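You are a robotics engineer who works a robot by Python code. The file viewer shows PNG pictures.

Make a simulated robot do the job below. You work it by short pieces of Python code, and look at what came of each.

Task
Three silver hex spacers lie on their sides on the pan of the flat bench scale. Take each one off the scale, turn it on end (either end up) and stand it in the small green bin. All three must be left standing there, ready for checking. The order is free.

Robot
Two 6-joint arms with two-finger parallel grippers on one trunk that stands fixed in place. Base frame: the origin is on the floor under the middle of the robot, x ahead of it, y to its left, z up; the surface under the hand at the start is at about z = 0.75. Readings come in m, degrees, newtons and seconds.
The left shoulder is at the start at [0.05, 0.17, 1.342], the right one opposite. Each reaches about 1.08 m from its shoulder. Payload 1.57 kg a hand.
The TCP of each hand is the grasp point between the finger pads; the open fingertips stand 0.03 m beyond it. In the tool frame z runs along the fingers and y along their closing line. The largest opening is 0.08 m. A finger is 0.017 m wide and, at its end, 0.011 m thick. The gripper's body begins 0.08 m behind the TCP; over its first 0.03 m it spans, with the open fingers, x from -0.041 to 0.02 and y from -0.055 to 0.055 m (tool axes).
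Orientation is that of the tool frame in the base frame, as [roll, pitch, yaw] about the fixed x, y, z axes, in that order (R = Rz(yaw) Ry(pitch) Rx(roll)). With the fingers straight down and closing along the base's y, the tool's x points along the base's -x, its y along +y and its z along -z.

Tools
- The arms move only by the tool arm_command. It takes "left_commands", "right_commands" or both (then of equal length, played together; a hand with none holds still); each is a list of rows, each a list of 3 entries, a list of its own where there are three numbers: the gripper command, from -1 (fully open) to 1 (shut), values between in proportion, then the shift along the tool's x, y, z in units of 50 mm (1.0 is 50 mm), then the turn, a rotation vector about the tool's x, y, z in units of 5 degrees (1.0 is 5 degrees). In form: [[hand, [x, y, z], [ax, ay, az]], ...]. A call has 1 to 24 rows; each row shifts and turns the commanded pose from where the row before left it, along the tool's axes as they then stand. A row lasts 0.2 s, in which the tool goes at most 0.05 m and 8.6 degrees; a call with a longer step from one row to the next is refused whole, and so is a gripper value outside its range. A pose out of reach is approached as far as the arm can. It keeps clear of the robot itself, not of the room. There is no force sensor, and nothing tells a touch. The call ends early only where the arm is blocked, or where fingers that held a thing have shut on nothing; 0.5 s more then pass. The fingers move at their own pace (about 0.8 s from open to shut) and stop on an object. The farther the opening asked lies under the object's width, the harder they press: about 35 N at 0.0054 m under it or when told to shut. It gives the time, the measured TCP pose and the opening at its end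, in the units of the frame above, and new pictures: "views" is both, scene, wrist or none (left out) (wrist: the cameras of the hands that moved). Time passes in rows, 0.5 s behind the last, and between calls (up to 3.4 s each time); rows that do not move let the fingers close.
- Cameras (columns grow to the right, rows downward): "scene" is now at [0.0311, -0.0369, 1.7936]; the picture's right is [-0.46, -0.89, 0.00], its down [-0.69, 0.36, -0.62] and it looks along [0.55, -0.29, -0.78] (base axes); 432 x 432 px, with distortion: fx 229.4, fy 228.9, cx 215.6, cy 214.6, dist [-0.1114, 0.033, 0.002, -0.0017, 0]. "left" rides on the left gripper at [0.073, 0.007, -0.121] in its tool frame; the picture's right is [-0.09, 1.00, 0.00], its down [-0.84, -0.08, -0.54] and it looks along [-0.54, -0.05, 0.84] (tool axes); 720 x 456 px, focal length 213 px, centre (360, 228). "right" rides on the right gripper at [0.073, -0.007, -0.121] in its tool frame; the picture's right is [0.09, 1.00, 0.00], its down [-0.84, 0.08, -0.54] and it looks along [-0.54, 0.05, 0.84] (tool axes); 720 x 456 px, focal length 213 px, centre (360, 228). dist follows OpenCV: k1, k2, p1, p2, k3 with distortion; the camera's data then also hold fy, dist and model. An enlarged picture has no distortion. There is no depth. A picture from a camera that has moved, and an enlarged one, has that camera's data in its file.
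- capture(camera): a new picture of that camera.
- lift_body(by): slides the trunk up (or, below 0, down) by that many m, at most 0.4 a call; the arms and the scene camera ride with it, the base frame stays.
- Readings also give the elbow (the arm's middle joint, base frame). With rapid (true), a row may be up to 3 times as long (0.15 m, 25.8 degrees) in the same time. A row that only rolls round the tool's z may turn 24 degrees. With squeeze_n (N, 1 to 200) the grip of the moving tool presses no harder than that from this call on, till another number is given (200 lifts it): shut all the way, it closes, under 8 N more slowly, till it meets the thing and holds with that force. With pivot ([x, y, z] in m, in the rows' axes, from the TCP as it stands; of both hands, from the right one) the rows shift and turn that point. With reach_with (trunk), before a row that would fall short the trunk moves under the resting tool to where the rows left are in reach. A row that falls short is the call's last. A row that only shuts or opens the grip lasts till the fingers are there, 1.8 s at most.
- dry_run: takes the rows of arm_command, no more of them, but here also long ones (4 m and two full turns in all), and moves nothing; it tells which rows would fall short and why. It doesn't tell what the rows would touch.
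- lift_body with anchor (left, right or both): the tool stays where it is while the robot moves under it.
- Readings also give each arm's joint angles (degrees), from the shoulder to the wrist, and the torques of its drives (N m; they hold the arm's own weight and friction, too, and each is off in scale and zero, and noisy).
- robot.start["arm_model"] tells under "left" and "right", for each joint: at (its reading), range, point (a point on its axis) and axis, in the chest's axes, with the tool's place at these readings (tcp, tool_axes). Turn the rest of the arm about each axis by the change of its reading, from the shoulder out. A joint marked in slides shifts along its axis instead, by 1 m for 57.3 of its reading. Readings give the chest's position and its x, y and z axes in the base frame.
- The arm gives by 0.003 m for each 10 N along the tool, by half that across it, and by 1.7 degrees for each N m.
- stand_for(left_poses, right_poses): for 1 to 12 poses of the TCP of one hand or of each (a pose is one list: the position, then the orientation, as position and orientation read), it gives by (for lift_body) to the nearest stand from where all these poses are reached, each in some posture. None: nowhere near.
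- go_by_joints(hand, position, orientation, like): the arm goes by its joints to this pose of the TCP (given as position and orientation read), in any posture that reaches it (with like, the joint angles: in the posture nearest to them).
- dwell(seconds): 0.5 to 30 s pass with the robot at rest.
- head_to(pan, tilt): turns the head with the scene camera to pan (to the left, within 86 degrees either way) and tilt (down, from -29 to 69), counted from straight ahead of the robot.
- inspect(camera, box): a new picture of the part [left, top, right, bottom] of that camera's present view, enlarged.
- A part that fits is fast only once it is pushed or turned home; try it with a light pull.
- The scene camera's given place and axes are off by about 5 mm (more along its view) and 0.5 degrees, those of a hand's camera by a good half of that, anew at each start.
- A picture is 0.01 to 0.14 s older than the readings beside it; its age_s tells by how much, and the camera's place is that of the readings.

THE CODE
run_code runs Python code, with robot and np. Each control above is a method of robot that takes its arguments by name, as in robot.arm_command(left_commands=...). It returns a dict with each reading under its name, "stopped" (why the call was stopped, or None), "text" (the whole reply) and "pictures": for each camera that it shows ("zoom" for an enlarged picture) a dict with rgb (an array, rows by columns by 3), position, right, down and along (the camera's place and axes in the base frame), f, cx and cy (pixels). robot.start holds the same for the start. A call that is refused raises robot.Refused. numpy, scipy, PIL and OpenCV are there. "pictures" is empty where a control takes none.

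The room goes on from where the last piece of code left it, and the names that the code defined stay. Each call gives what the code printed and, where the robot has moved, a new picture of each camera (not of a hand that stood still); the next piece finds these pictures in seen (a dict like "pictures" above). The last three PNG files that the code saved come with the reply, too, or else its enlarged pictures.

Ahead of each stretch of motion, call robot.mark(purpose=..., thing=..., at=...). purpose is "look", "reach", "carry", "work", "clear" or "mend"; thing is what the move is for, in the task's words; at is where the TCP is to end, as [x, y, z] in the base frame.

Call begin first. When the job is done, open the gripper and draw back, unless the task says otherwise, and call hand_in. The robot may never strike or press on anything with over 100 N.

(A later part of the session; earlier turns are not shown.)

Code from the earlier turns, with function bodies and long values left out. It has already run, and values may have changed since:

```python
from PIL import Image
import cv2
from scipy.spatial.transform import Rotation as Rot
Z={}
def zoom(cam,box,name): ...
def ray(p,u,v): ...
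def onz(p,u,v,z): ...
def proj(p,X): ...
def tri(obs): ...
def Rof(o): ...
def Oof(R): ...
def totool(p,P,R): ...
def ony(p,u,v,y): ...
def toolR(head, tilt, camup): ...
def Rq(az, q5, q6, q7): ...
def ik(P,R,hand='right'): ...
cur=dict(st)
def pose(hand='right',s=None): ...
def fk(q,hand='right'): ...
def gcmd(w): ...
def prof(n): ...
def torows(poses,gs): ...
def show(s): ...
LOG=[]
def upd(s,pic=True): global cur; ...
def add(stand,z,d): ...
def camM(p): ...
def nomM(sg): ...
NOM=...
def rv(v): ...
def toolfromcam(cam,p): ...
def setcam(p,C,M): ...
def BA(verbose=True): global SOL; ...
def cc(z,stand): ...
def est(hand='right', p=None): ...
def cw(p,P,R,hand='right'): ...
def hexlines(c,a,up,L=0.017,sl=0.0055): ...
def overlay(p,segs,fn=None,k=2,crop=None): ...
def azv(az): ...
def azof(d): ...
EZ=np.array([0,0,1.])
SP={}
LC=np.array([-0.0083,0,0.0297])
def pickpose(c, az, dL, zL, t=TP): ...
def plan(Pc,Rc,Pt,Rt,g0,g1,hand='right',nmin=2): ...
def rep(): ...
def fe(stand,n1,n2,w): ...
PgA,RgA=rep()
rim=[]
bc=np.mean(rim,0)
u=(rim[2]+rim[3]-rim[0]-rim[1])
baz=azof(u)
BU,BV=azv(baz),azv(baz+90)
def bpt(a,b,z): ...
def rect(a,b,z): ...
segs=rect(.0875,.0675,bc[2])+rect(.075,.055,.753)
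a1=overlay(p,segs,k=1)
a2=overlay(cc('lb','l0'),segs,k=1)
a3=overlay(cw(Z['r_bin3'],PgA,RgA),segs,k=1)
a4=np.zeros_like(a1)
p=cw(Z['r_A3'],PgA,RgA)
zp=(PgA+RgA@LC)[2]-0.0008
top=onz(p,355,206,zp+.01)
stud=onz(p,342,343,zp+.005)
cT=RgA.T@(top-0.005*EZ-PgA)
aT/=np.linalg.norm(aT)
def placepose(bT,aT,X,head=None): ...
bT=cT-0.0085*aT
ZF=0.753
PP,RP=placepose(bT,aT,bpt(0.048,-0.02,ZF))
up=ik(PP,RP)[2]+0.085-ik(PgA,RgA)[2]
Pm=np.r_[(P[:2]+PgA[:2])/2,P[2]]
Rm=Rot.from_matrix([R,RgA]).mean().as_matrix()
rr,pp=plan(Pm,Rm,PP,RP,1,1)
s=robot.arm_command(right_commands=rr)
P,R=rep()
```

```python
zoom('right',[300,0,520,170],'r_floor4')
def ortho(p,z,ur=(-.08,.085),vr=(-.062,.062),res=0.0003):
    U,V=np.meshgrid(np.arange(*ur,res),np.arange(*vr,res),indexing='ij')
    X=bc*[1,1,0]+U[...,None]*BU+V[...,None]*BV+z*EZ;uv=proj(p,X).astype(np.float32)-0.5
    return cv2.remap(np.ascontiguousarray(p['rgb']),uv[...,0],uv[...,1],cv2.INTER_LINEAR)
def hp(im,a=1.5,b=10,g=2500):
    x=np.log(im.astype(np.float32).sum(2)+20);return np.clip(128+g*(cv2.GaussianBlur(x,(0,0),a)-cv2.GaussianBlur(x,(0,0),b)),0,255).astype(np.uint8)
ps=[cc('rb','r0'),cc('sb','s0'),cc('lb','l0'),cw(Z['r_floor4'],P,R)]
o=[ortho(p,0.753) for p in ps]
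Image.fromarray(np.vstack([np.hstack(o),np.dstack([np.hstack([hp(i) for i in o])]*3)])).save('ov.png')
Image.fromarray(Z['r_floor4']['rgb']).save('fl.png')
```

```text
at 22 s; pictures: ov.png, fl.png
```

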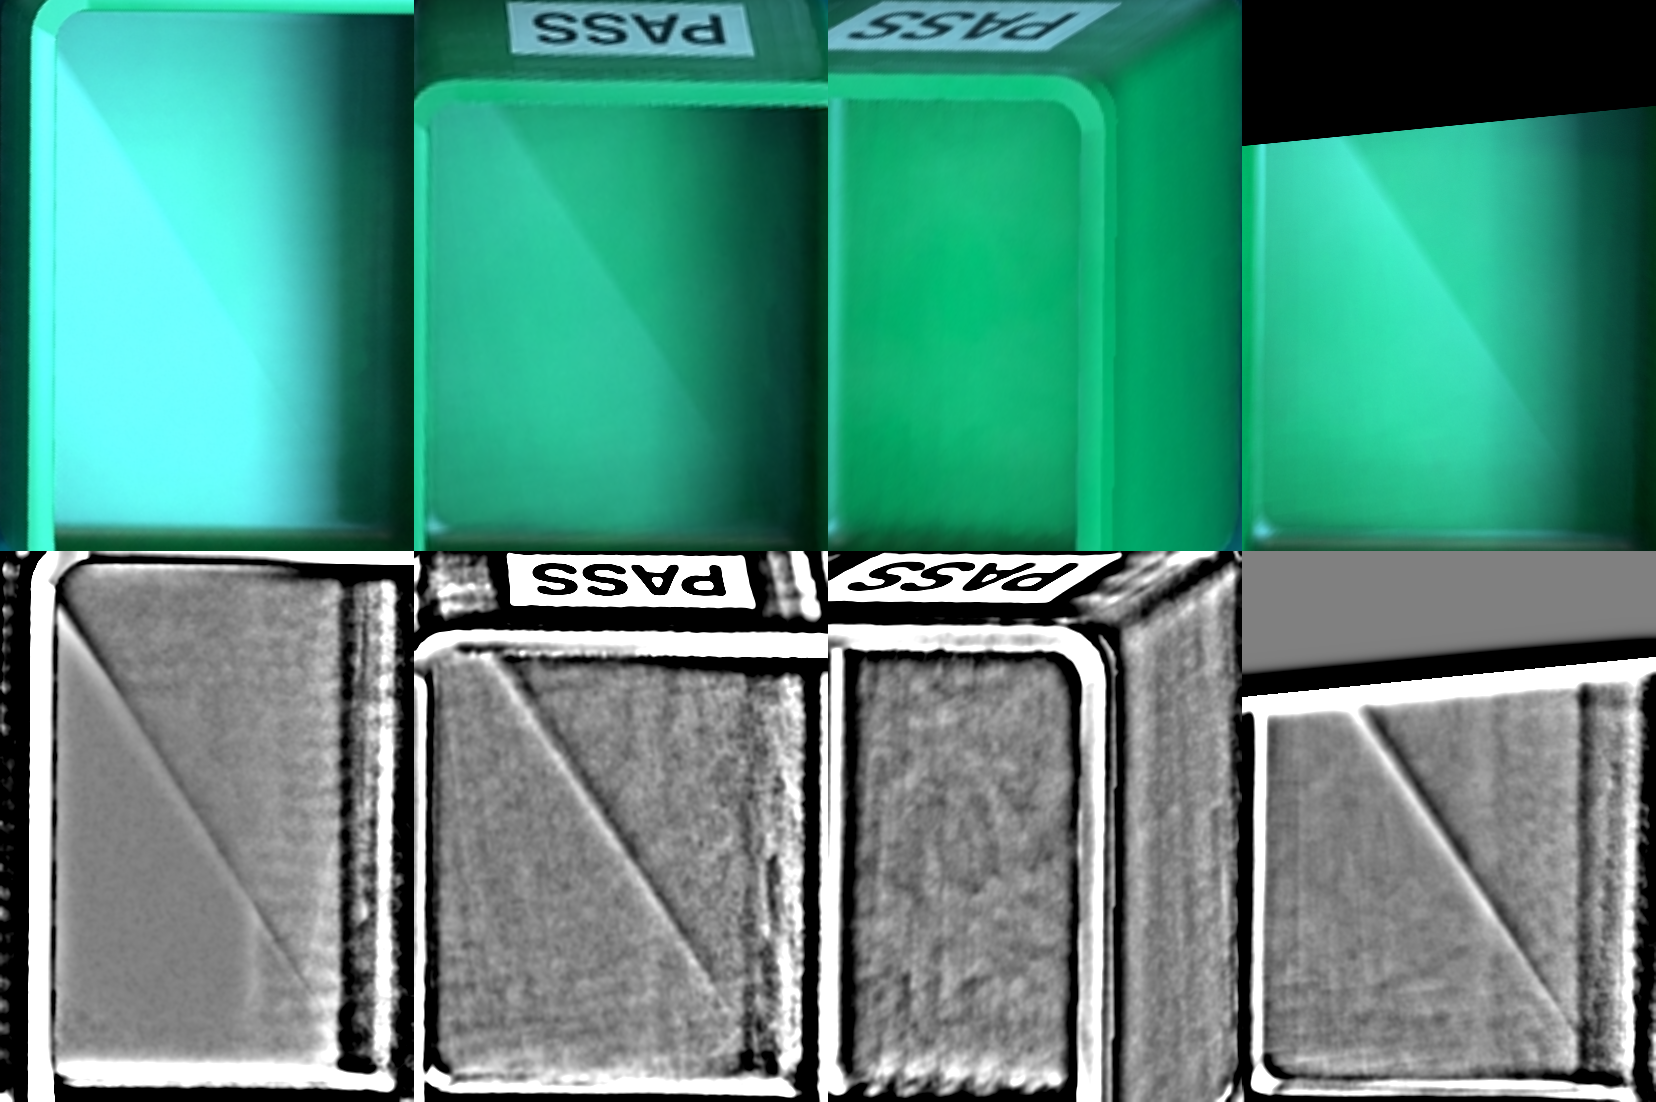

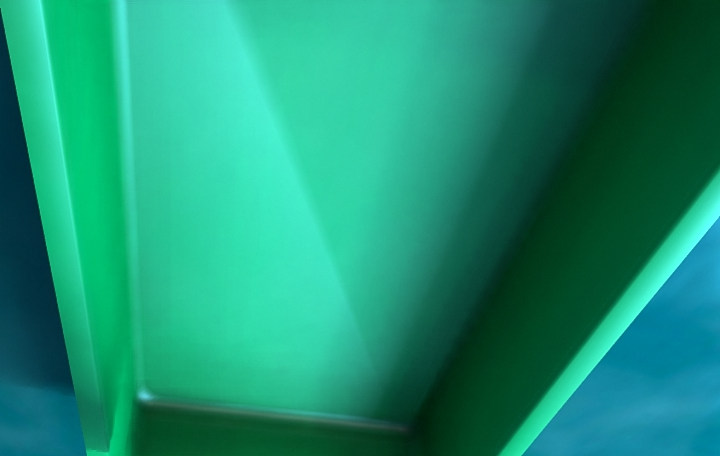

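```python
def diag(p,z,ur=(-0.02,0.02)):
    us=np.linspace(*ur,80);ds=np.arange(-.012,.012,.0001);U,D=np.meshgrid(us,ds,indexing='ij')
    X=bc*[1,1,0]+U[...,None]*BU+(D+0.655*U-0.002)[...,None]*BV+z*EZ;uv=proj(p,X).astype(np.float32)-0.5
    im=cv2.remap(np.log(p['rgb'].astype(np.float32).sum(2)+20),uv[...,0],uv[...,1],cv2.INTER_LINEAR).mean(0)
    from scipy.ndimage import gaussian_filter1d as gf
    g=gf(im,6,order=1);return round(ds[30:-30][g[30:-30].argmin()]*1000,1)
for z in (.750,.752,.754,.756,.758): print(z,[diag(ps[i],z) for i in (0,1,3)])
s=robot.lift_body(by=float(0.761-(P+R@bT)[2]));upd(s);P,R=rep();print('bottom',P+R@bT,'axis',R@aT)
zoom('right',[300,140,480,250],'r_floor5');H5=(P,R,dict(cur),LOG[-1][1])
zoom('right',[318,180,408,240],'r_A5')
zoom('left',[215,195,305,255],'l_A5')
ps.append(cw(Z['r_floor5'],P,R))
for z in (.750,.752,.754,.756,.758): print(z,[diag(ps[i],z,(0.005,0.035)) for i in (0,1,3,4)])
```

```text
0.75 [np.float64(-0.3), np.float64(-4.5), np.float64(-4.1)]
0.752 [np.float64(-0.6), np.float64(-3.8), np.float64(-3.7)]
0.754 [np.float64(-1.0), np.float64(-3.0), np.float64(-3.2)]
0.756 [np.float64(-1.4), np.float64(-2.3), np.float64(-2.7)]
0.758 [np.float64(-1.7), np.float64(-1.5), np.float64(-2.3)]
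{'t': 23.1, 'stopped': None, 'right_position': [0.6394, -0.4053, 0.7922], 'right_orientation': [179.9, 32.3, 143.6], 'right_grip_width': 0.0104, 'right_joint angles': [18.6, 0.0, 3.1, 3.8, -10.9, -59.4, 20.9], 'right_joint torques': [0.31, 0.02, 0.25, 0.23, -0.13, 0.36, -0.01], 'chest position': [0.0011, 0.0011, 0.9794]}
cam in tool [ 0.0753 -0.0079 -0.1234] [-0.5392  0.0473  0.8408]
est [ 0.6376 -0.4049  0.7924] [179.9   32.29 143.51] corner [ 0.656  -0.4184  0.7717]
bottom [ 0.6528 -0.4158  0.7607] axis [-0.0035  0.0007  1.    ]
0.75 [np.float64(-0.7), np.float64(-4.1), np.float64(-3.7), np.float64(-2.6)]
0.752 [np.float64(-1.1), np.float64(-3.4), np.float64(-3.2), np.float64(-1.8)]
0.754 [np.float64(-1.4), np.float64(-2.7), np.float64(-2.7), np.float64(-1.2)]
0.756 [np.float64(-1.8), np.float64(-2.0), np.float64(-2.3), np.float64(-0.4)]
0.758 [np.float64(-2.2), np.float64(-1.3), np.float64(-1.8), np.float64(0.4)]
at 23 s; pictures: scene, right, left, 074_zoom.png, 075_zoom.png, 076_zoom.png
```

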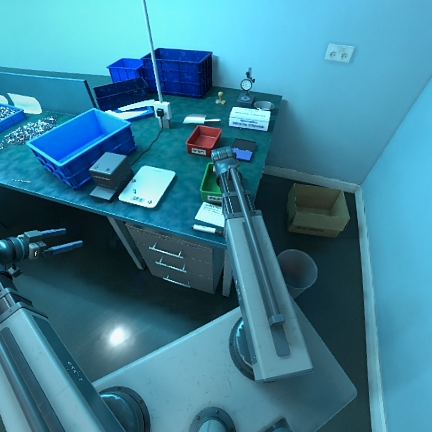

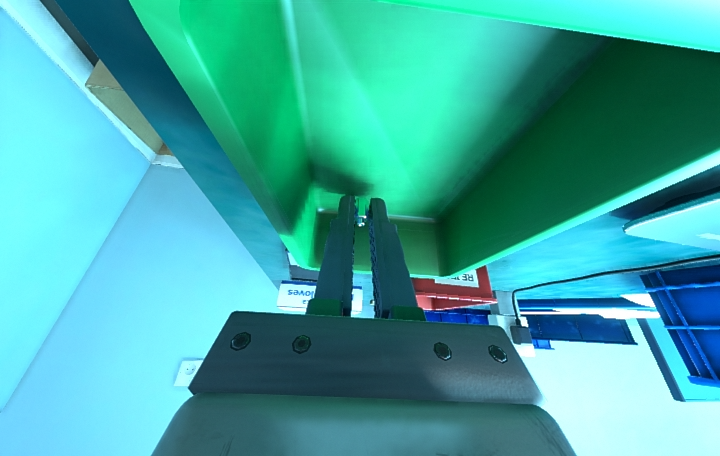

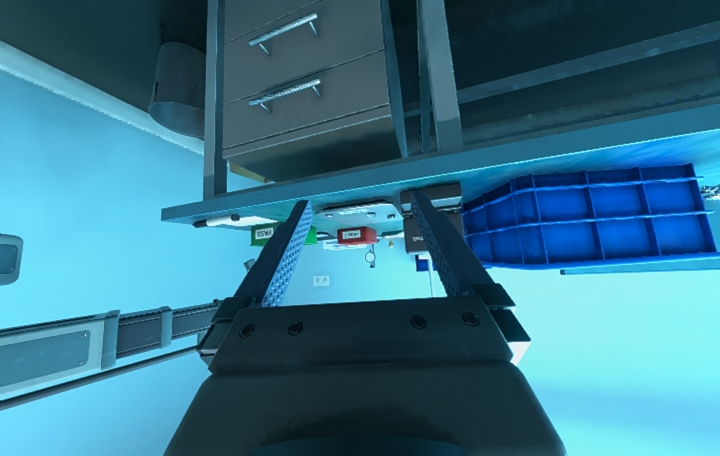

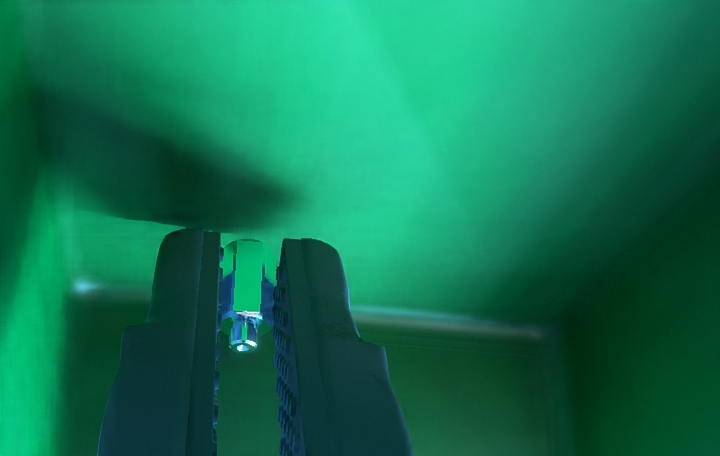

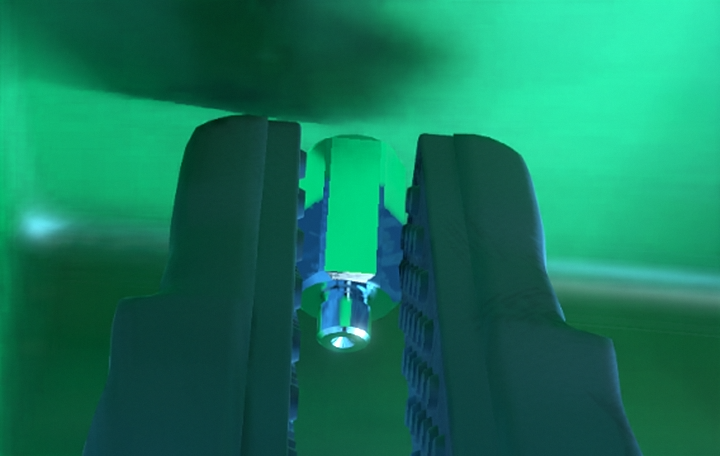

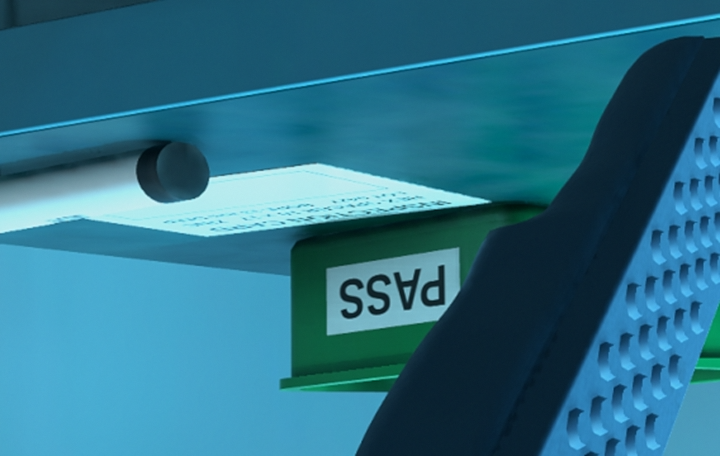

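```python
s=robot.lift_body(by=-0.006);upd(s);P,R=rep();print('bottom',P+R@bT,'axis',R@aT)
zoom('right',[300,140,480,250],'r_floor6');H6=(P,R,dict(cur),LOG[-1][1])
zoom('right',[318,180,408,240],'r_A6')
```

```text
{'t': 23.7, 'stopped': None, 'right_position': [0.6376, -0.4051, 0.788], 'right_orientation': [179.9, 32.3, 143.6], 'right_grip_width': 0.0104, 'right_joint angles': [18.5, 0.0, 3.1, 3.8, -10.9, -59.4, 21.0], 'right_joint torques': [-0.47, 0.01, 0.06, -0.29, -0.21, 0.47, 0.02], 'chest position': [0.0014, -0.0012, 0.9738]}
cam in tool [ 0.0744 -0.0063 -0.1206] [-0.5382  0.0483  0.8415]
est [ 0.6372 -0.4047  0.7872] [179.88  32.25 143.52] corner [ 0.6556 -0.4182  0.7665]
bottom [ 0.6523 -0.4156  0.7556] axis [-0.0032  0.0002  1.    ]
at 24 s; pictures: scene, right, left, 081_zoom.png, 082_zoom.png
```

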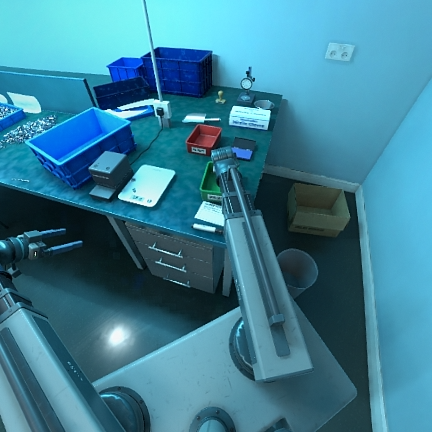

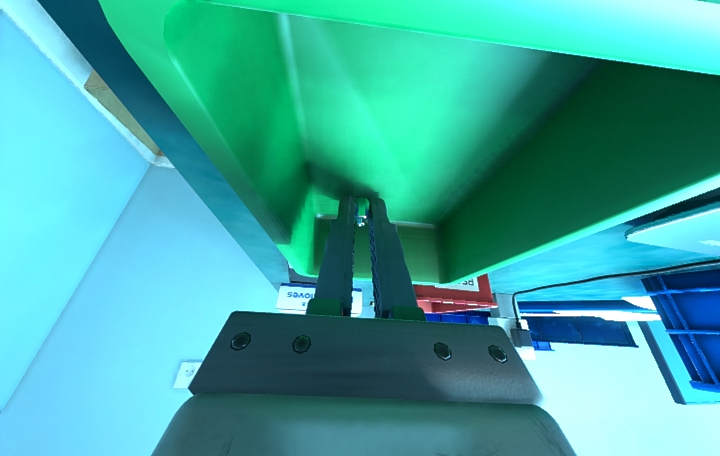

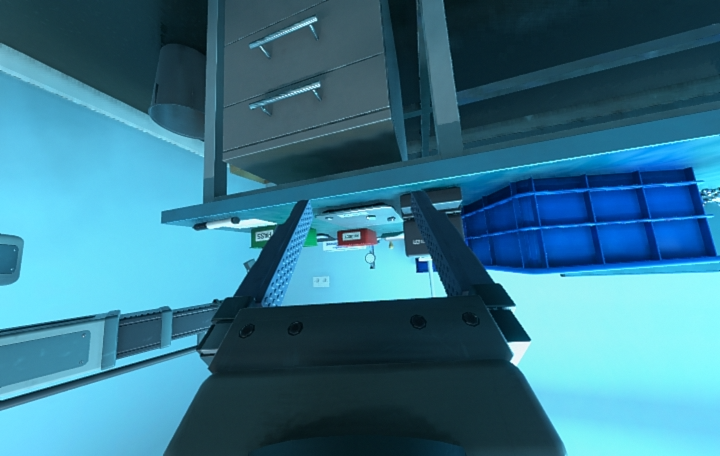

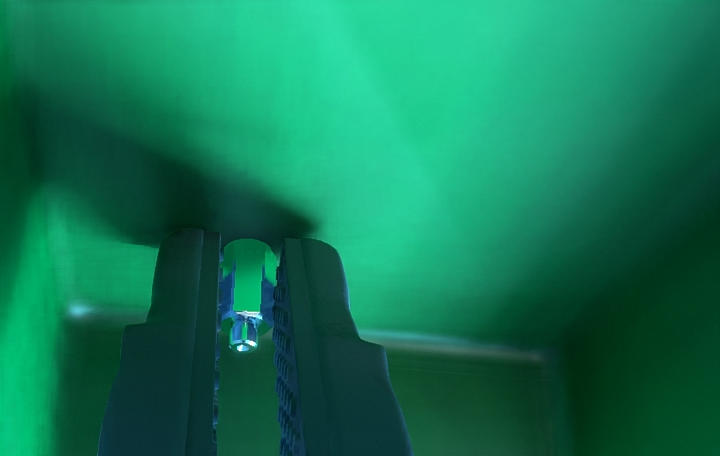

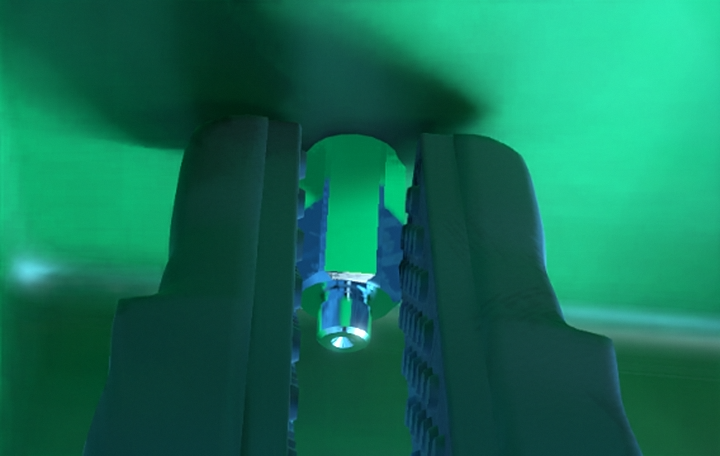

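```python
s=robot.lift_body(by=-0.0014);upd(s);P,R=rep();print('bottom',P+R@bT,'axis',R@aT)
zoom('right',[300,140,480,250],'r_floor7');H7=(P,R,dict(cur),LOG[-1][1])
zoom('right',[318,180,408,240],'r_A7')
```

```text
{'t': 24.5, 'stopped': None, 'right_position': [0.6383, -0.4044, 0.7857], 'right_orientation': [179.9, 32.2, 143.6], 'right_grip_width': 0.0104, 'right_joint angles': [18.6, 0.0, 3.1, 3.8, -10.9, -59.5, 20.9], 'right_joint torques': [0.32, -0.01, -0.35, 0.15, -0.07, 0.37, -0.04], 'chest position': [0.0014, 0.0003, 0.973]}
cam in tool [ 0.0734 -0.0079 -0.1217] [-0.5394  0.0484  0.8407]
est [ 0.6376 -0.4047  0.7857] [179.94  32.19 143.58] corner [ 0.656  -0.4182  0.765 ]
bottom [ 0.6527 -0.4156  0.754 ] axis [-0.0019  0.0002  1.    ]
at 24 s; pictures: scene, 087_zoom.png, 088_zoom.png
```

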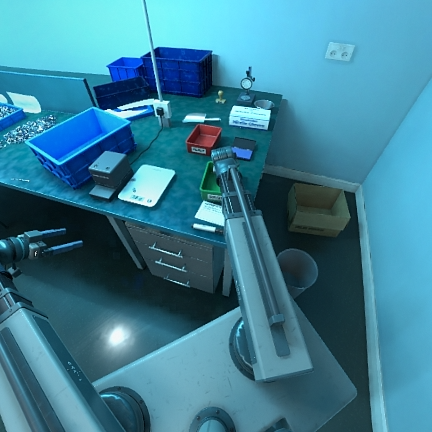

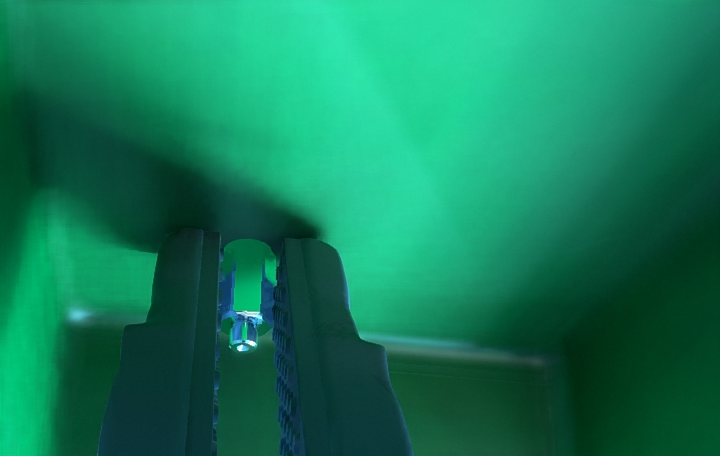

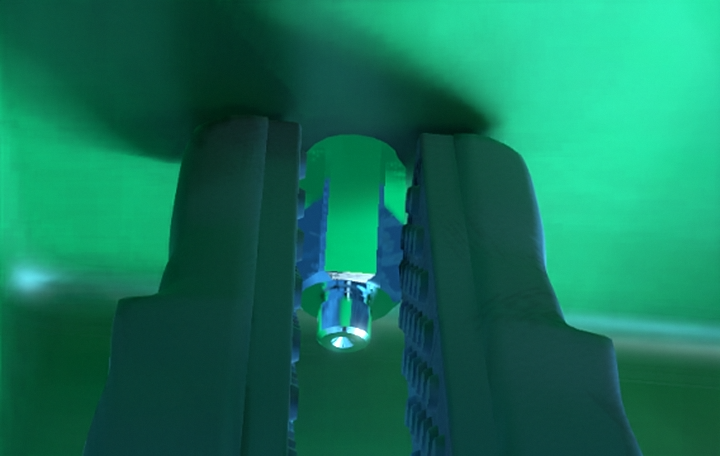

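```python
robot.mark(purpose='clear',thing='first silver hex spacer standing in the green bin',at=(P+0.085*EZ).tolist())
Z0=[[0,0,0],[0,0,0]]
s=robot.arm_command(right_commands=[[gcmd(0.014)]+Z0,[gcmd(0.018)]+Z0,[gcmd(0.022)]+Z0]);upd(s);P,R=rep()
zoom('right',[318,180,408,240],'r_A8');H8=(P,R,dict(cur),LOG[-1][1])
```

```text
{'t': 25.7, 'stopped': None, 'right_position': [0.6383, -0.4043, 0.7855], 'right_orientation': [179.9, 32.1, 143.5], 'right_grip_width': 0.0224, 'right_joint angles': [18.5, 0.0, 3.1, 3.8, -10.9, -59.6, 20.9], 'right_joint torques': [-0.43, -0.01, 0.03, -0.16, -0.27, 0.51, 0.04], 'chest position': [0.0014, 0.0003, 0.973]}
cam in tool [ 0.0741 -0.0069 -0.1211] [-0.5392  0.0497  0.8407]
est [ 0.6378 -0.404   0.7851] [179.95  32.09 143.53] corner [ 0.6561 -0.4176  0.7643]
at 26 s; pictures: scene, right, 093_zoom.png
```

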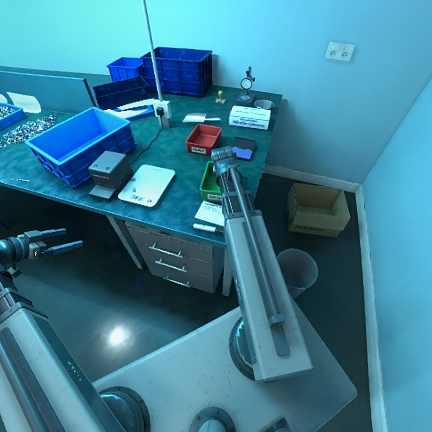

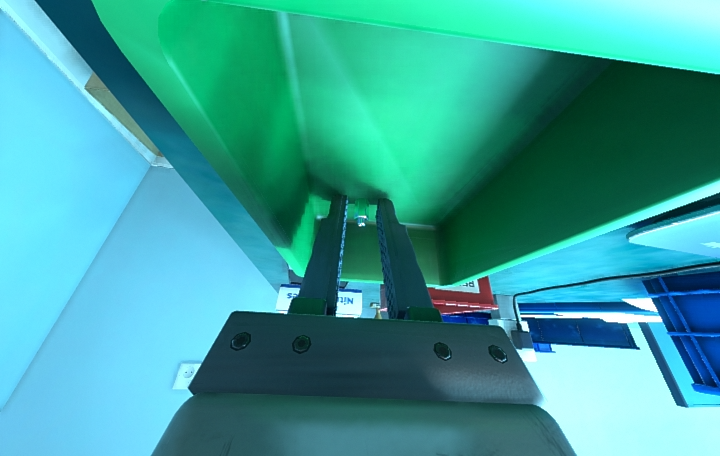

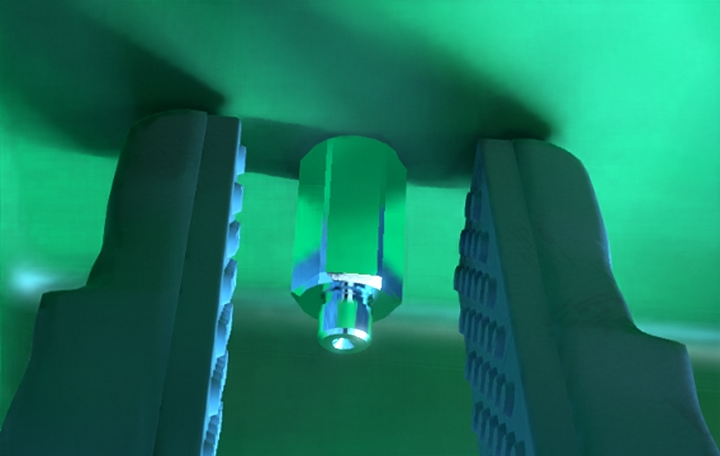

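```python
ZF=0.754;ZP=0.7679
def prof(n,ramp=2.5):
    v=np.minimum(np.minimum(np.arange(n)+0.7,np.arange(n)[::-1]+0.7),ramp);return np.cumsum(v)/v.sum()
def plan(Pc,Rc,Pt,Rt,g0,g1,hand='right',nmin=2):
    q0=ik(Pc,Rc,hand);q1=ik(Pt,Rt,hand);q1[2]=q0[2]
    ts=np.linspace(0,1,101);fr=torows([fk(q0+(q1-q0)*t,hand) for t in ts],ts)
    c=np.r_[0,np.cumsum([max(np.linalg.norm(r[1])/0.9,np.linalg.norm(r[2])/1.7) for r in fr])];c/=c[-1]
    for m,ramp in [(m,2.5) for m in range(nmin,25)]+[(24,1.7),(24,1.2)]+[(m,2.5) for m in range(25,60)]:
        s=prof(m,ramp);poses=[fk(q0+(q1-q0)*t,hand) for t in np.interp(np.r_[0,s],c,ts)]
        rows=torows(poses,g0+(g1-g0)*s)
        if max(np.linalg.norm(r[1]) for r in rows)<0.9 and max(np.linalg.norm(r[2]) for r in rows)<1.71:break
    return rows,poses
def avg(ps):
    return np.r_[np.mean([p[0][:2] for p in ps],0),ps[-1][0][2]],Rot.from_matrix([p[1] for p in ps]).mean().as_matrix()
p2=cc('l1','l0')
for n,uvs in [('B',[(414,200),(401,151),(398,135)]),('C',[(399,346),(450,348),(466,350)])]:
    Q=np.array([onz(p2,*uv,ZP+.005) for uv in uvs]);SP[n]=((Q[0]+Q[1])/2,azof(Q[2]-Q[0]));print(n,SP[n])
cB,aB=SP['B'];cB=cB+0.0005*azv(aB)
PB,RB=pickpose(cB,aB,0.0038,ZP+0.001);print(PB,ik(PB,RB))
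s=robot.lift_body(by=0.085);upd(s);P,R=rep()
rr,pp=plan(*avg([H6,H7,H8,(P,R)]),PB,RB,gcmd(0.022),gcmd(0.026));print(len(rr))
print(np.array([np.r_[P+R@[0,0,.03],P+R@NOM['right'][0]] for P,R in pp])[::3])
if len(rr)<=24: print(robot.dry_run(right_commands=rr)['text'])
ims=[overlay(cc(z,s_),hexlines(cB,azv(aB),EZ,sl=.005),k=4,crop=220) for z,s_ in [('l1','l0'),('r_scale0','r0'),('l_A1','l1')]]
Image.fromarray(np.hstack(ims)).save('ov.png')
```

```text
B (array([ 0.7551, -0.0476,  0.7729]), np.float64(176.1805728439902))
C (array([ 0.8149, -0.0604,  0.7729]), np.float64(81.14190966343712))
[ 0.7301 -0.0459  0.7917] [  15.4642    0.5122    0.9083  -27.8565  -36.8251 -146.5656]
{'t': 27.2, 'stopped': None, 'right_position': [0.6389, -0.4046, 0.8703], 'right_orientation': [179.9, 32.0, 143.6], 'right_grip_width': 0.0224, 'right_joint angles': [18.5, 0.0, 3.1, 3.8, -10.9, -59.7, 20.9], 'right_joint torques': [-0.01, -0.01, -0.41, -0.33, -0.18, 0.5, 0.02], 'chest position': [0.0014, -0.0003, 1.0578]}
cam in tool [ 0.0746 -0.0072 -0.1212] [-0.5395  0.0455  0.8407]
est [ 0.6379 -0.4046  0.8698] [179.96  32.   143.5 ] corner [ 0.6563 -0.4181  0.849 ]
27
[[ 0.6505 -0.4139  0.8444  0.5321 -0.3352  0.9337]
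 [ 0.6658 -0.3914  0.8493  0.5349 -0.3314  0.9357]
 [ 0.6876 -0.3546  0.8574  0.5468 -0.3259  0.9443]
 [ 0.7069 -0.3151  0.8661  0.5675 -0.3155  0.9596]
 [ 0.7236 -0.2729  0.8753  0.5943 -0.2951  0.98  ]
 [ 0.7372 -0.2282  0.885   0.6229 -0.2613  1.0034]
 [ 0.7474 -0.1813  0.8951  0.6483 -0.2131  1.0268]
 [ 0.7539 -0.1323  0.9056  0.6653 -0.1522  1.0468]
 [ 0.7562 -0.0816  0.9164  0.6704 -0.0825  1.0607]
 [ 0.7554 -0.0476  0.9236  0.6664 -0.0349  1.0654]]
at 27 s; pictures: scene, right, left, ov.png
```

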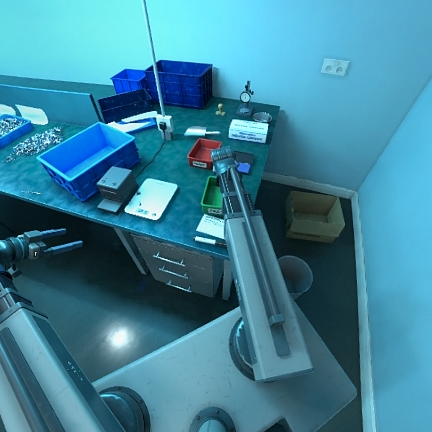

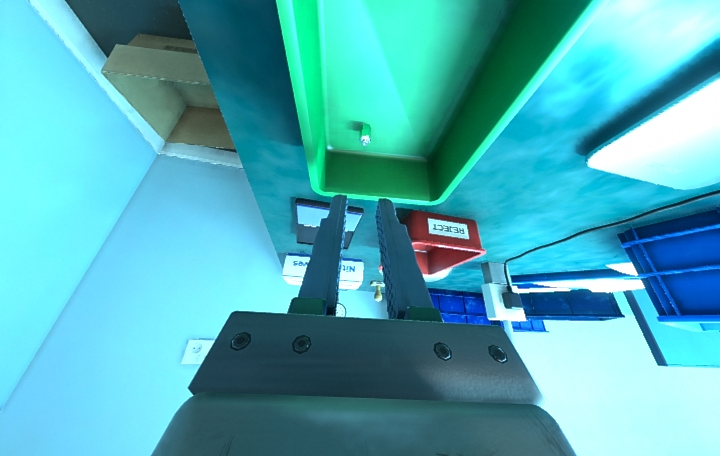

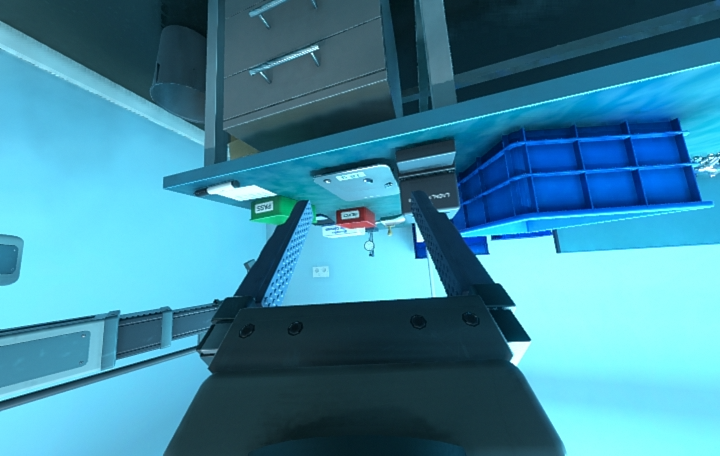

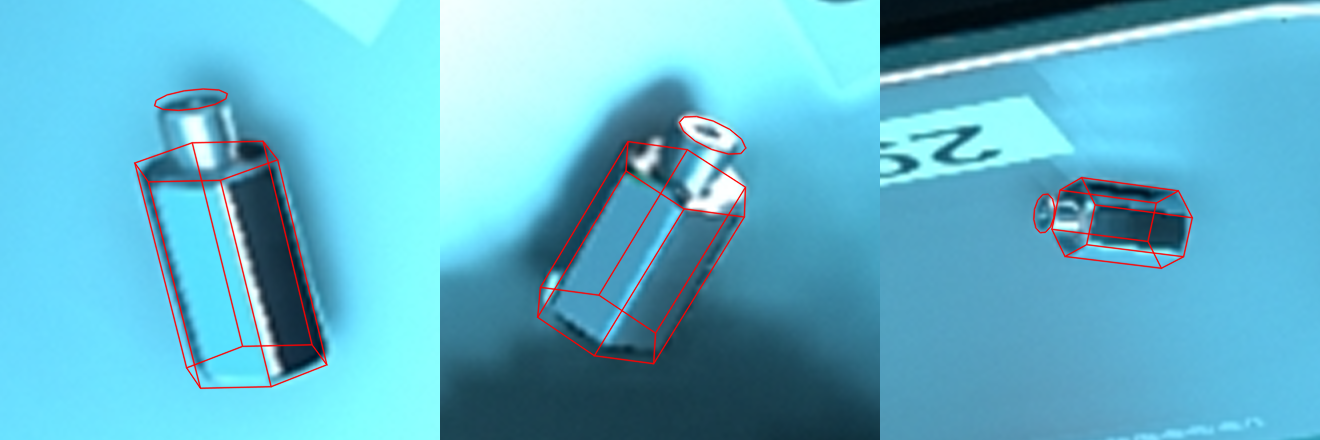

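```python
def plan24(Pc,Rc,Pt,Rt,g0,g1):
    rows,poses=plan(Pc,Rc,Pt,Rt,g0,g1)
    if len(rows)<=24: return rows,poses,{}
    q0=ik(Pc,Rc);q1=ik(Pt,Rt);q1[2]=q0[2];s=prof(24,3.0)
    poses=[fk(q0+(q1-q0)*t) for t in np.r_[0,s]];rows=torows(poses,g0+(g1-g0)*s)
    print('max step',max(np.linalg.norm(r[1]) for r in rows)*.05,max(np.linalg.norm(r[2]) for r in rows)*5)
    return rows,poses,{'rapid':True}
P,R=est()
zoom('right',[335,110,400,160],'r_A9');H9=(P,R)
rr,pp,kw=plan24(*avg([H6,H7,H8,(P,R)]),PB,RB,gcmd(0.022),gcmd(0.026))
robot.mark(purpose='reach',thing='second silver hex spacer on the scale',at=PB.tolist())
s=robot.arm_command(right_commands=rr,**kw);upd(s);P,R=rep();K1=(P,R)
print(P-PB,Rot.from_matrix(R@RB.T).as_rotvec(degrees=True))
assert not s['stopped'] and np.linalg.norm((P-PB)[:2])<0.006
s=robot.lift_body(by=float(PB[2]+0.012-P[2]));upd(s);P,R=rep();K2=(P,R)
zoom('right',[318,180,408,240],'r_B2')
zoom('left',[345,225,395,257],'l_B2')
```

```text
max step 0.019365237150598194 9.662544723306203
{'t': 32.3, 'stopped': None, 'right_position': [0.7305, -0.0458, 0.9401], 'right_orientation': [-179.8, -58.1, -4.3], 'right_grip_width': 0.0255, 'right_joint angles': [-15.4, 0.0, 2.9, 3.5, -28.1, -36.7, -146.2], 'right_joint torques': [-0.3, -0.01, -0.22, -0.25, -0.24, 0.59, -0.03], 'chest position': [0.0014, 0.0001, 1.0578]}
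cam in tool [ 0.0726 -0.0062 -0.1218] [-0.5396  0.0508  0.8404]
est [ 0.7302 -0.0461  0.9402] [-179.85  -58.1    -4.25] corner [ 0.751  -0.0476  0.9175]
[ 0.0002 -0.0002  0.1485] [ 0.0731 -0.1011 -0.2992]
{'t': 34.4, 'stopped': None, 'right_position': [0.7315, -0.047, 0.8037], 'right_orientation': [-179.6, -58.1, -4.5], 'right_grip_width': 0.0255, 'right_joint angles': [-15.4, 0.0, 2.9, 3.5, -28.1, -36.7, -146.0], 'right_joint torques': [0.02, 0.0, 0.23, 0.14, -0.23, 0.57, -0.02], 'chest position': [0.0012, 0.001, 0.9213]}
cam in tool [ 0.0727 -0.0066 -0.1221] [-0.5396  0.0504  0.8404]
est [ 0.7311 -0.0471  0.804 ] [-179.6   -58.1    -4.51] corner [ 0.7519 -0.0485  0.7812]
at 34 s; pictures: scene, right, left, 100_zoom.png, 107_zoom.png, 108_zoom.png
```

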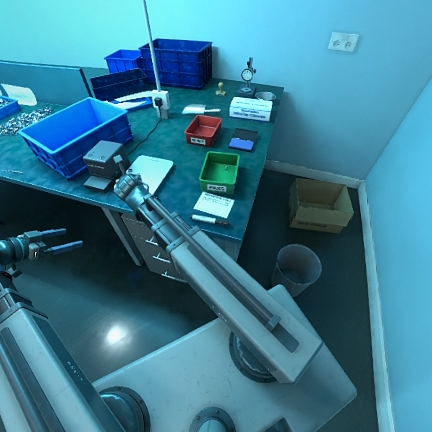

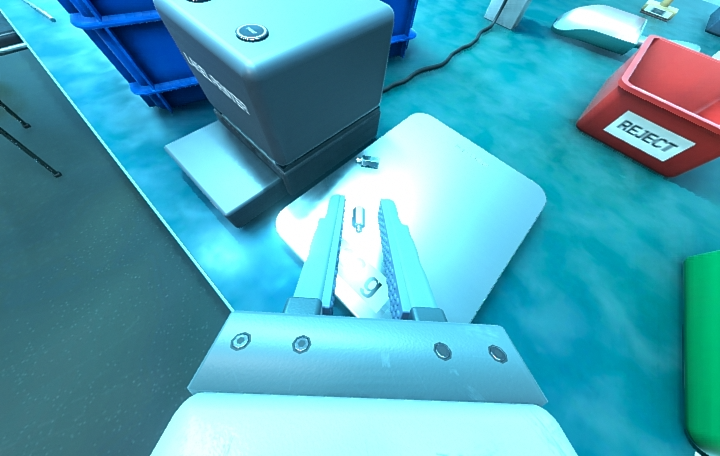

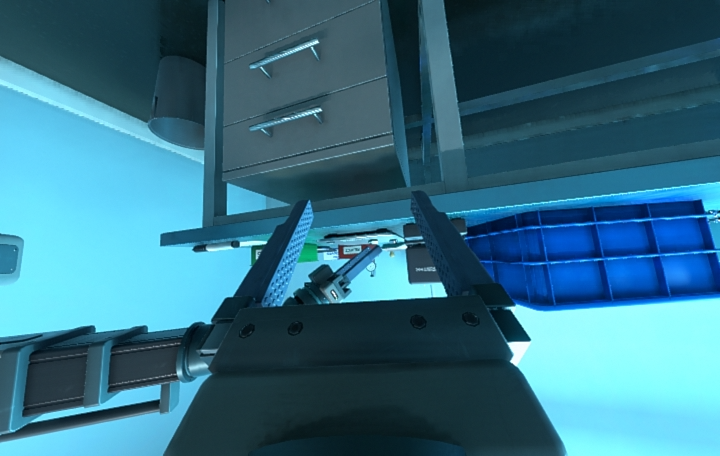

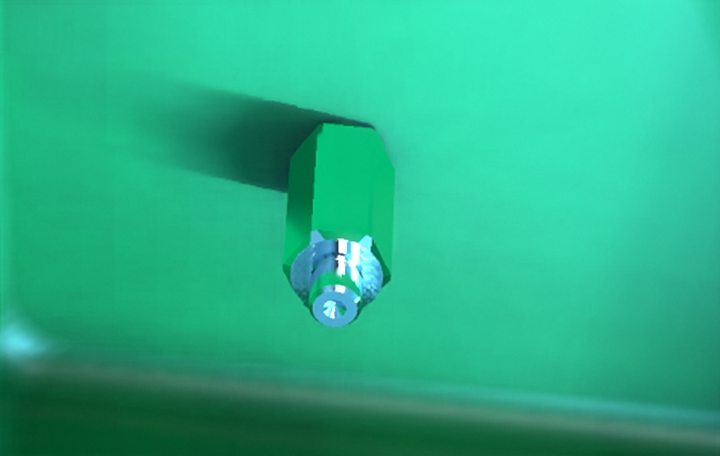

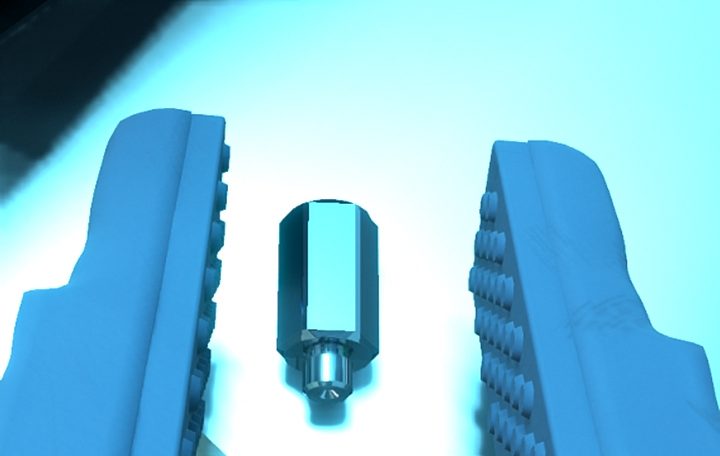

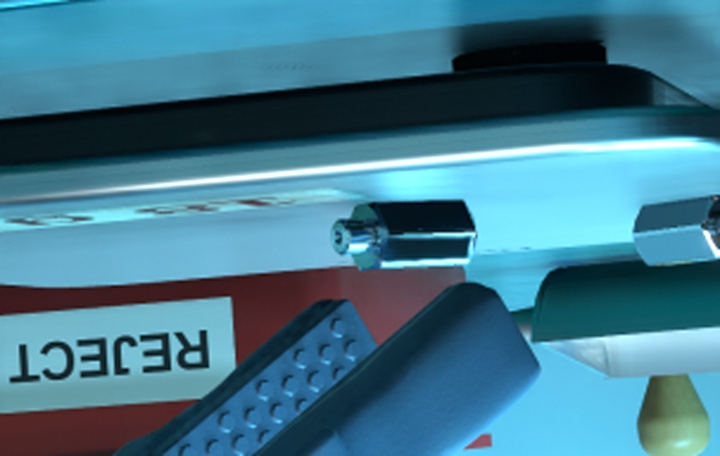

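```python
def hover(zr,corners,zl,f1,f2,axisuv,off,P,R):
    # side view: height of the pad corners over the spacer's axis
    Pl,Rl=est('left');pl=cw(Z[zl],Pl,Rl,'left');w=cur['right_grip_width']/2+.0008
    def zat(uv,X):
        d=ray(pl,*uv);return pl['position'][2]+d[2]*np.linalg.norm((X-pl['position'])[:2])/np.linalg.norm(d[:2])
    F=[P+R@(LC+[0,sg*w,0]) for sg in(1,-1)];F.sort(key=lambda X:proj(pl,X)[0])
    zf=[zat(f1,F[0]),zat(f2,F[1])];L=P+R@LC;p=cw(Z[zr],P,R);h=0.013
    for i in range(3):
        e=[onz(p,*uv,L[2]-h+.005) for uv in corners];c=np.mean(e,0);a=azof(e[1]-e[0]+e[3]-e[2])
        h=np.mean(zf)-zat(axisuv,c+off*azv(a))+.005
    d=L-c;print('zf',zf,'h',h,'c',c,'az',a,'hand az',azof(-R[:,2]),'along',d@azv(a),'across',d@azv(a+90),'width',np.linalg.norm(e[0]-e[2]),np.linalg.norm(e[1]-e[3]))
    return h,c,a,d
h,cB,aB,d=hover('r_B2',[(279,223),(276.5,346),(377.5,224),(379,349)],'l_B2',(346,299),(458,284),(339,238),0.0133,P,R)
zoom('right',[300,120,420,200],'r_C3')
zoom('right',[345,145,390,178],'r_C3b')
zoom('left',[365,220,425,262],'l_C3')
```

```text
zf [np.float64(0.780839684390877), np.float64(0.7807429272398152)] h 0.013300519949042685 c [ 0.7548 -0.0475  0.7729] az 178.4752037386401 hand az 175.96151718959666 along 0.002831471260957426 across 0.0011300660848975782 width 0.011093294527043236 0.011114530753058861
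at 34 s; pictures: 111_zoom.png, 112_zoom.png, 113_zoom.png
```

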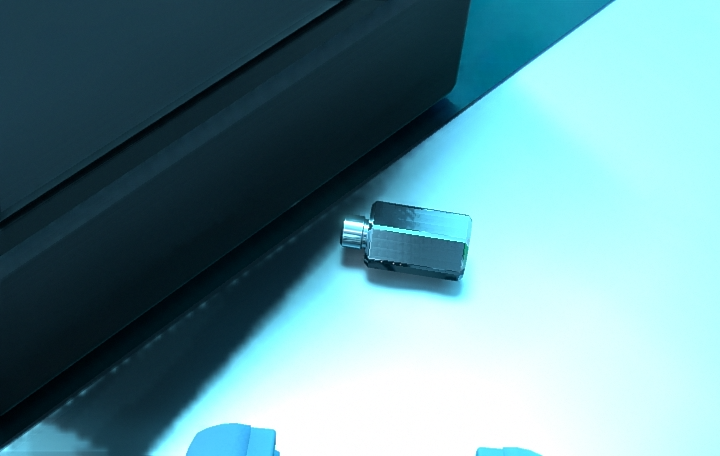

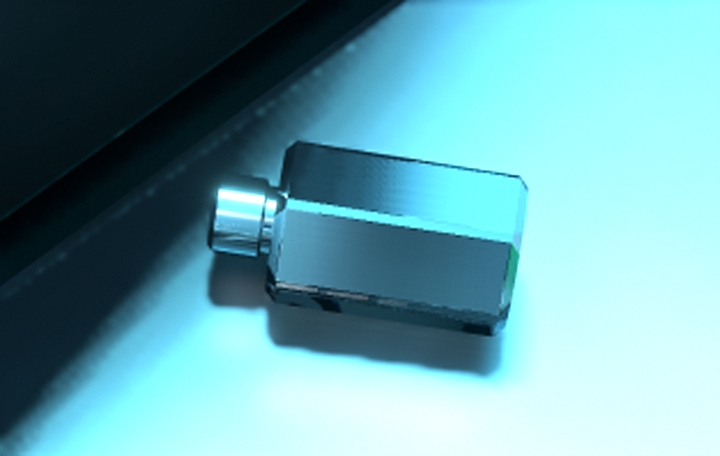

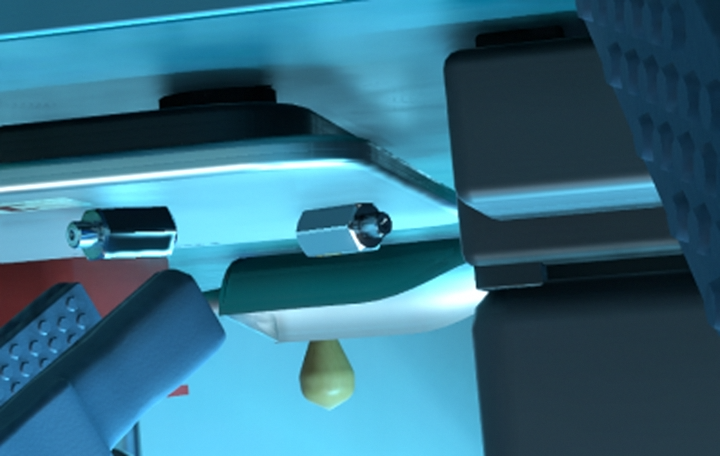

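```python
KL=est('left')
s=robot.lift_body(by=-(h-0.001));upd(s);rep()
Pc=P-(h-0.001)*EZ
PB,RB=pickpose(cB,aB,0.0038,(Pc+R@LC)[2])
rr,_=plan(Pc,R,PB,RB,gcmd(0.0255),gcmd(0.016))
s=robot.arm_command(right_commands=rr+[[1]+Z0],squeeze_n=14);upd(s);PgB,RgB=rep()
zoom('right',[318,180,408,240],'r_B3')
zoom('left',[345,225,395,257],'l_B3')
```

```text
{'t': 35.1, 'stopped': None, 'right_position': [0.7323, -0.0442, 0.7905], 'right_orientation': [-179.7, -58.1, -4.5], 'right_grip_width': 0.0255, 'right_joint angles': [-15.4, 0.0, 2.9, 3.5, -28.1, -36.8, -146.0], 'right_joint torques': [-0.46, 0.0, -0.19, -0.19, -0.25, 0.57, 0.03], 'chest position': [0.0013, 0.001, 0.9075]}
cam in tool [ 0.0722 -0.0039 -0.1212] [-0.5396  0.0484  0.8405]
est [ 0.7321 -0.0455  0.7903] [-179.66  -58.09   -4.45] corner [ 0.7528 -0.047   0.7676]
{'t': 36.5, 'stopped': None, 'right_position': [0.731, -0.0478, 0.7908], 'right_orientation': [180.0, -57.9, -1.3], 'right_grip_width': 0.0108, 'right_joint angles': [-14.5, 0.0, 2.8, 3.4, -23.5, -35.3, -151.9], 'right_joint torques': [0.71, 0.02, -0.14, -0.06, -0.15, 0.3, -0.04], 'chest position': [0.0012, 0.001, 0.9079]}
cam in tool [ 0.0719 -0.0085 -0.1238] [-0.5394  0.0502  0.8405]
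est [ 0.7297 -0.0469  0.7912] [-179.96  -57.91   -1.38] corner [ 0.7504 -0.0474  0.7683]
at 37 s; pictures: scene, right, left, 121_zoom.png, 122_zoom.png
```

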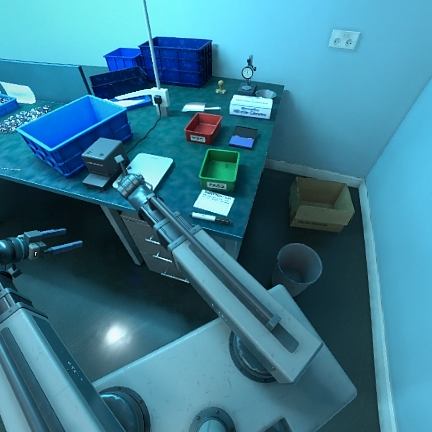

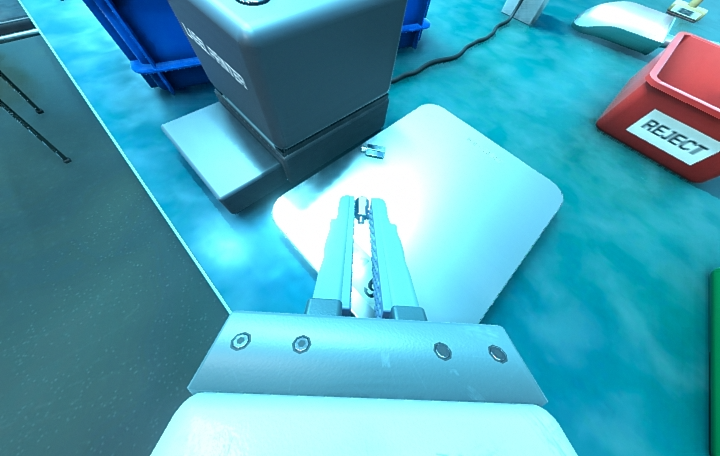

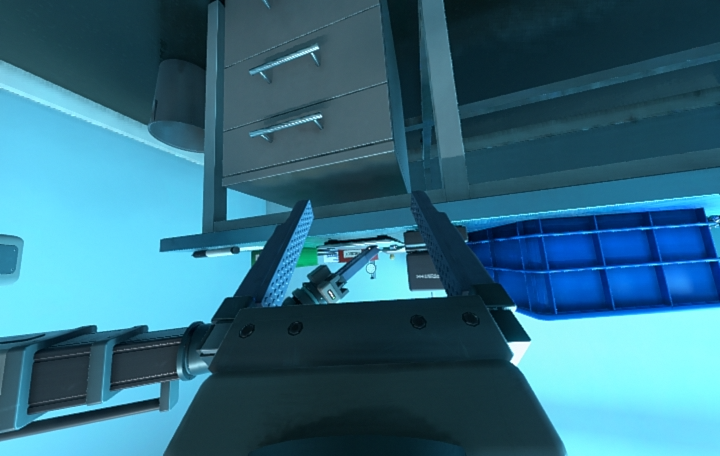

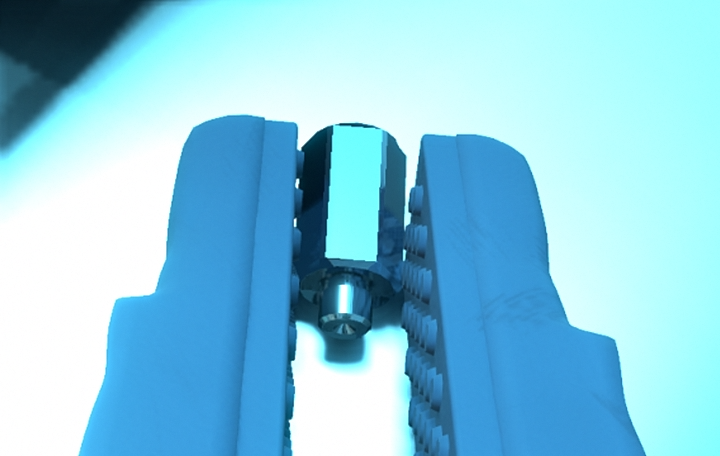

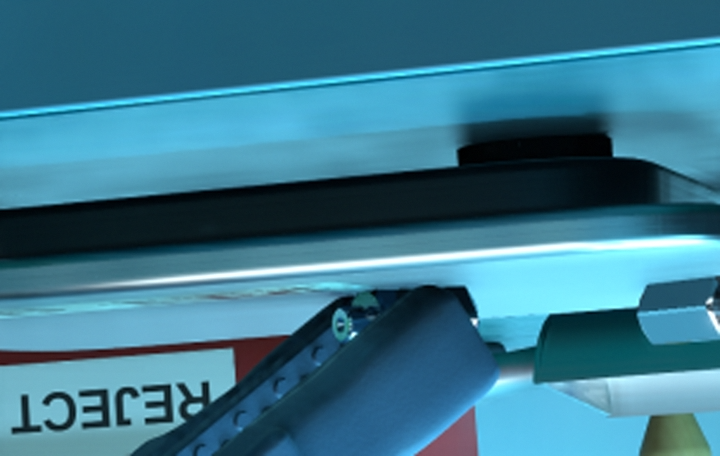

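```python
bTA,aTA,cTA=bT,aT,cT
def inhand(z,topuv,Pg,Rg,gap):
    p=cw(Z[z],Pg,Rg);zp=(Pg+Rg@LC)[2]-gap;top=onz(p,*topuv,zp+.01)
    cT=Rg.T@(top-0.005*EZ-Pg);aT=Rg.T@azv(azof(-Rg[:,2]));aT[1]=0;aT/=np.linalg.norm(aT)
    print('centre',cT,'axis',aT,'dL',(LC-cT)@aT);return cT,aT
zoom('right',[150,60,420,230],'r_pr');KP=(PgB,RgB)
cT,aT=inhand('r_B3',(355.5,193),PgB,RgB,0.0007);bT=cT-0.0085*aT
PP,RP=placepose(bT,aT,bpt(0.048,0.02,ZF));print(PP,ik(PP,RP))
up=ik(PP,RP)[2]+0.085-ik(PgB,RgB)[2]
robot.mark(purpose='carry',thing='second silver hex spacer, to stand in the small green bin',at=PP.tolist())
s=robot.lift_body(by=float(up));upd(s);P,R=rep();assert 0.009<cur['right_grip_width']<0.012
zoom('right',[200,120,420,300],'r_pr2');KP2=(P,R)
rr,pp,kw=plan24(*avg([(PgB,RgB),(P,R)]),PP,RP,1,1)
s=robot.arm_command(right_commands=rr,**kw);upd(s);P,R=rep();print('bottom',P+R@bT,'axis',R@aT,'err',P-PP)
zoom('right',[318,180,408,240],'r_B4');J4=(P,R)
```

```text
centre [-0.0026  0.0002  0.0307] axis [-0.5313  0.     -0.8472] dL 0.003915235030493391
[ 0.661  -0.3732  0.7872] [-14.4504   0.534    0.9735 -13.3671 -60.5477  25.7934]
{'t': 38.7, 'stopped': None, 'right_position': [0.7306, -0.0463, 0.9409], 'right_orientation': [179.9, -57.9, -1.3], 'right_grip_width': 0.0107, 'right_joint angles': [-14.5, 0.0, 2.8, 3.4, -23.7, -35.4, -151.7], 'right_joint torques': [-0.36, 0.02, -0.36, -0.15, -0.33, 0.76, 0.05], 'chest position': [0.0006, 0.0007, 1.0583]}
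cam in tool [ 0.0722 -0.0059 -0.1219] [-0.5397  0.0475  0.8405]
est [ 0.7302 -0.0465  0.9408] [-179.97  -57.89   -1.37] corner [ 0.7509 -0.047   0.918 ]
max step 0.017165966577145683 9.786531097626444
{'t': 43.7, 'stopped': None, 'right_position': [0.6607, -0.373, 0.8718], 'right_orientation': [-179.8, 32.1, 143.2], 'right_grip_width': 0.0107, 'right_joint angles': [14.3, 0.0, 3.5, 4.1, -13.7, -60.6, 26.2], 'right_joint torques': [-0.21, 0.02, 0.1, -0.27, -0.32, 0.33, 0.03], 'chest position': [0.001, 0.0013, 1.0598]}
cam in tool [ 0.0737 -0.0078 -0.1215] [-0.5407  0.0488  0.8398]
est [ 0.66   -0.3732  0.8718] [-179.76   32.14  143.19] corner [ 0.6782 -0.387   0.851 ]
bottom [ 0.6748 -0.3843  0.8386] axis [0.0014 0.0033 1.    ] err [-0.001   0.      0.0846]
at 44 s; pictures: scene, right, left, 124_zoom.png, 128_zoom.png, 132_zoom.png
```

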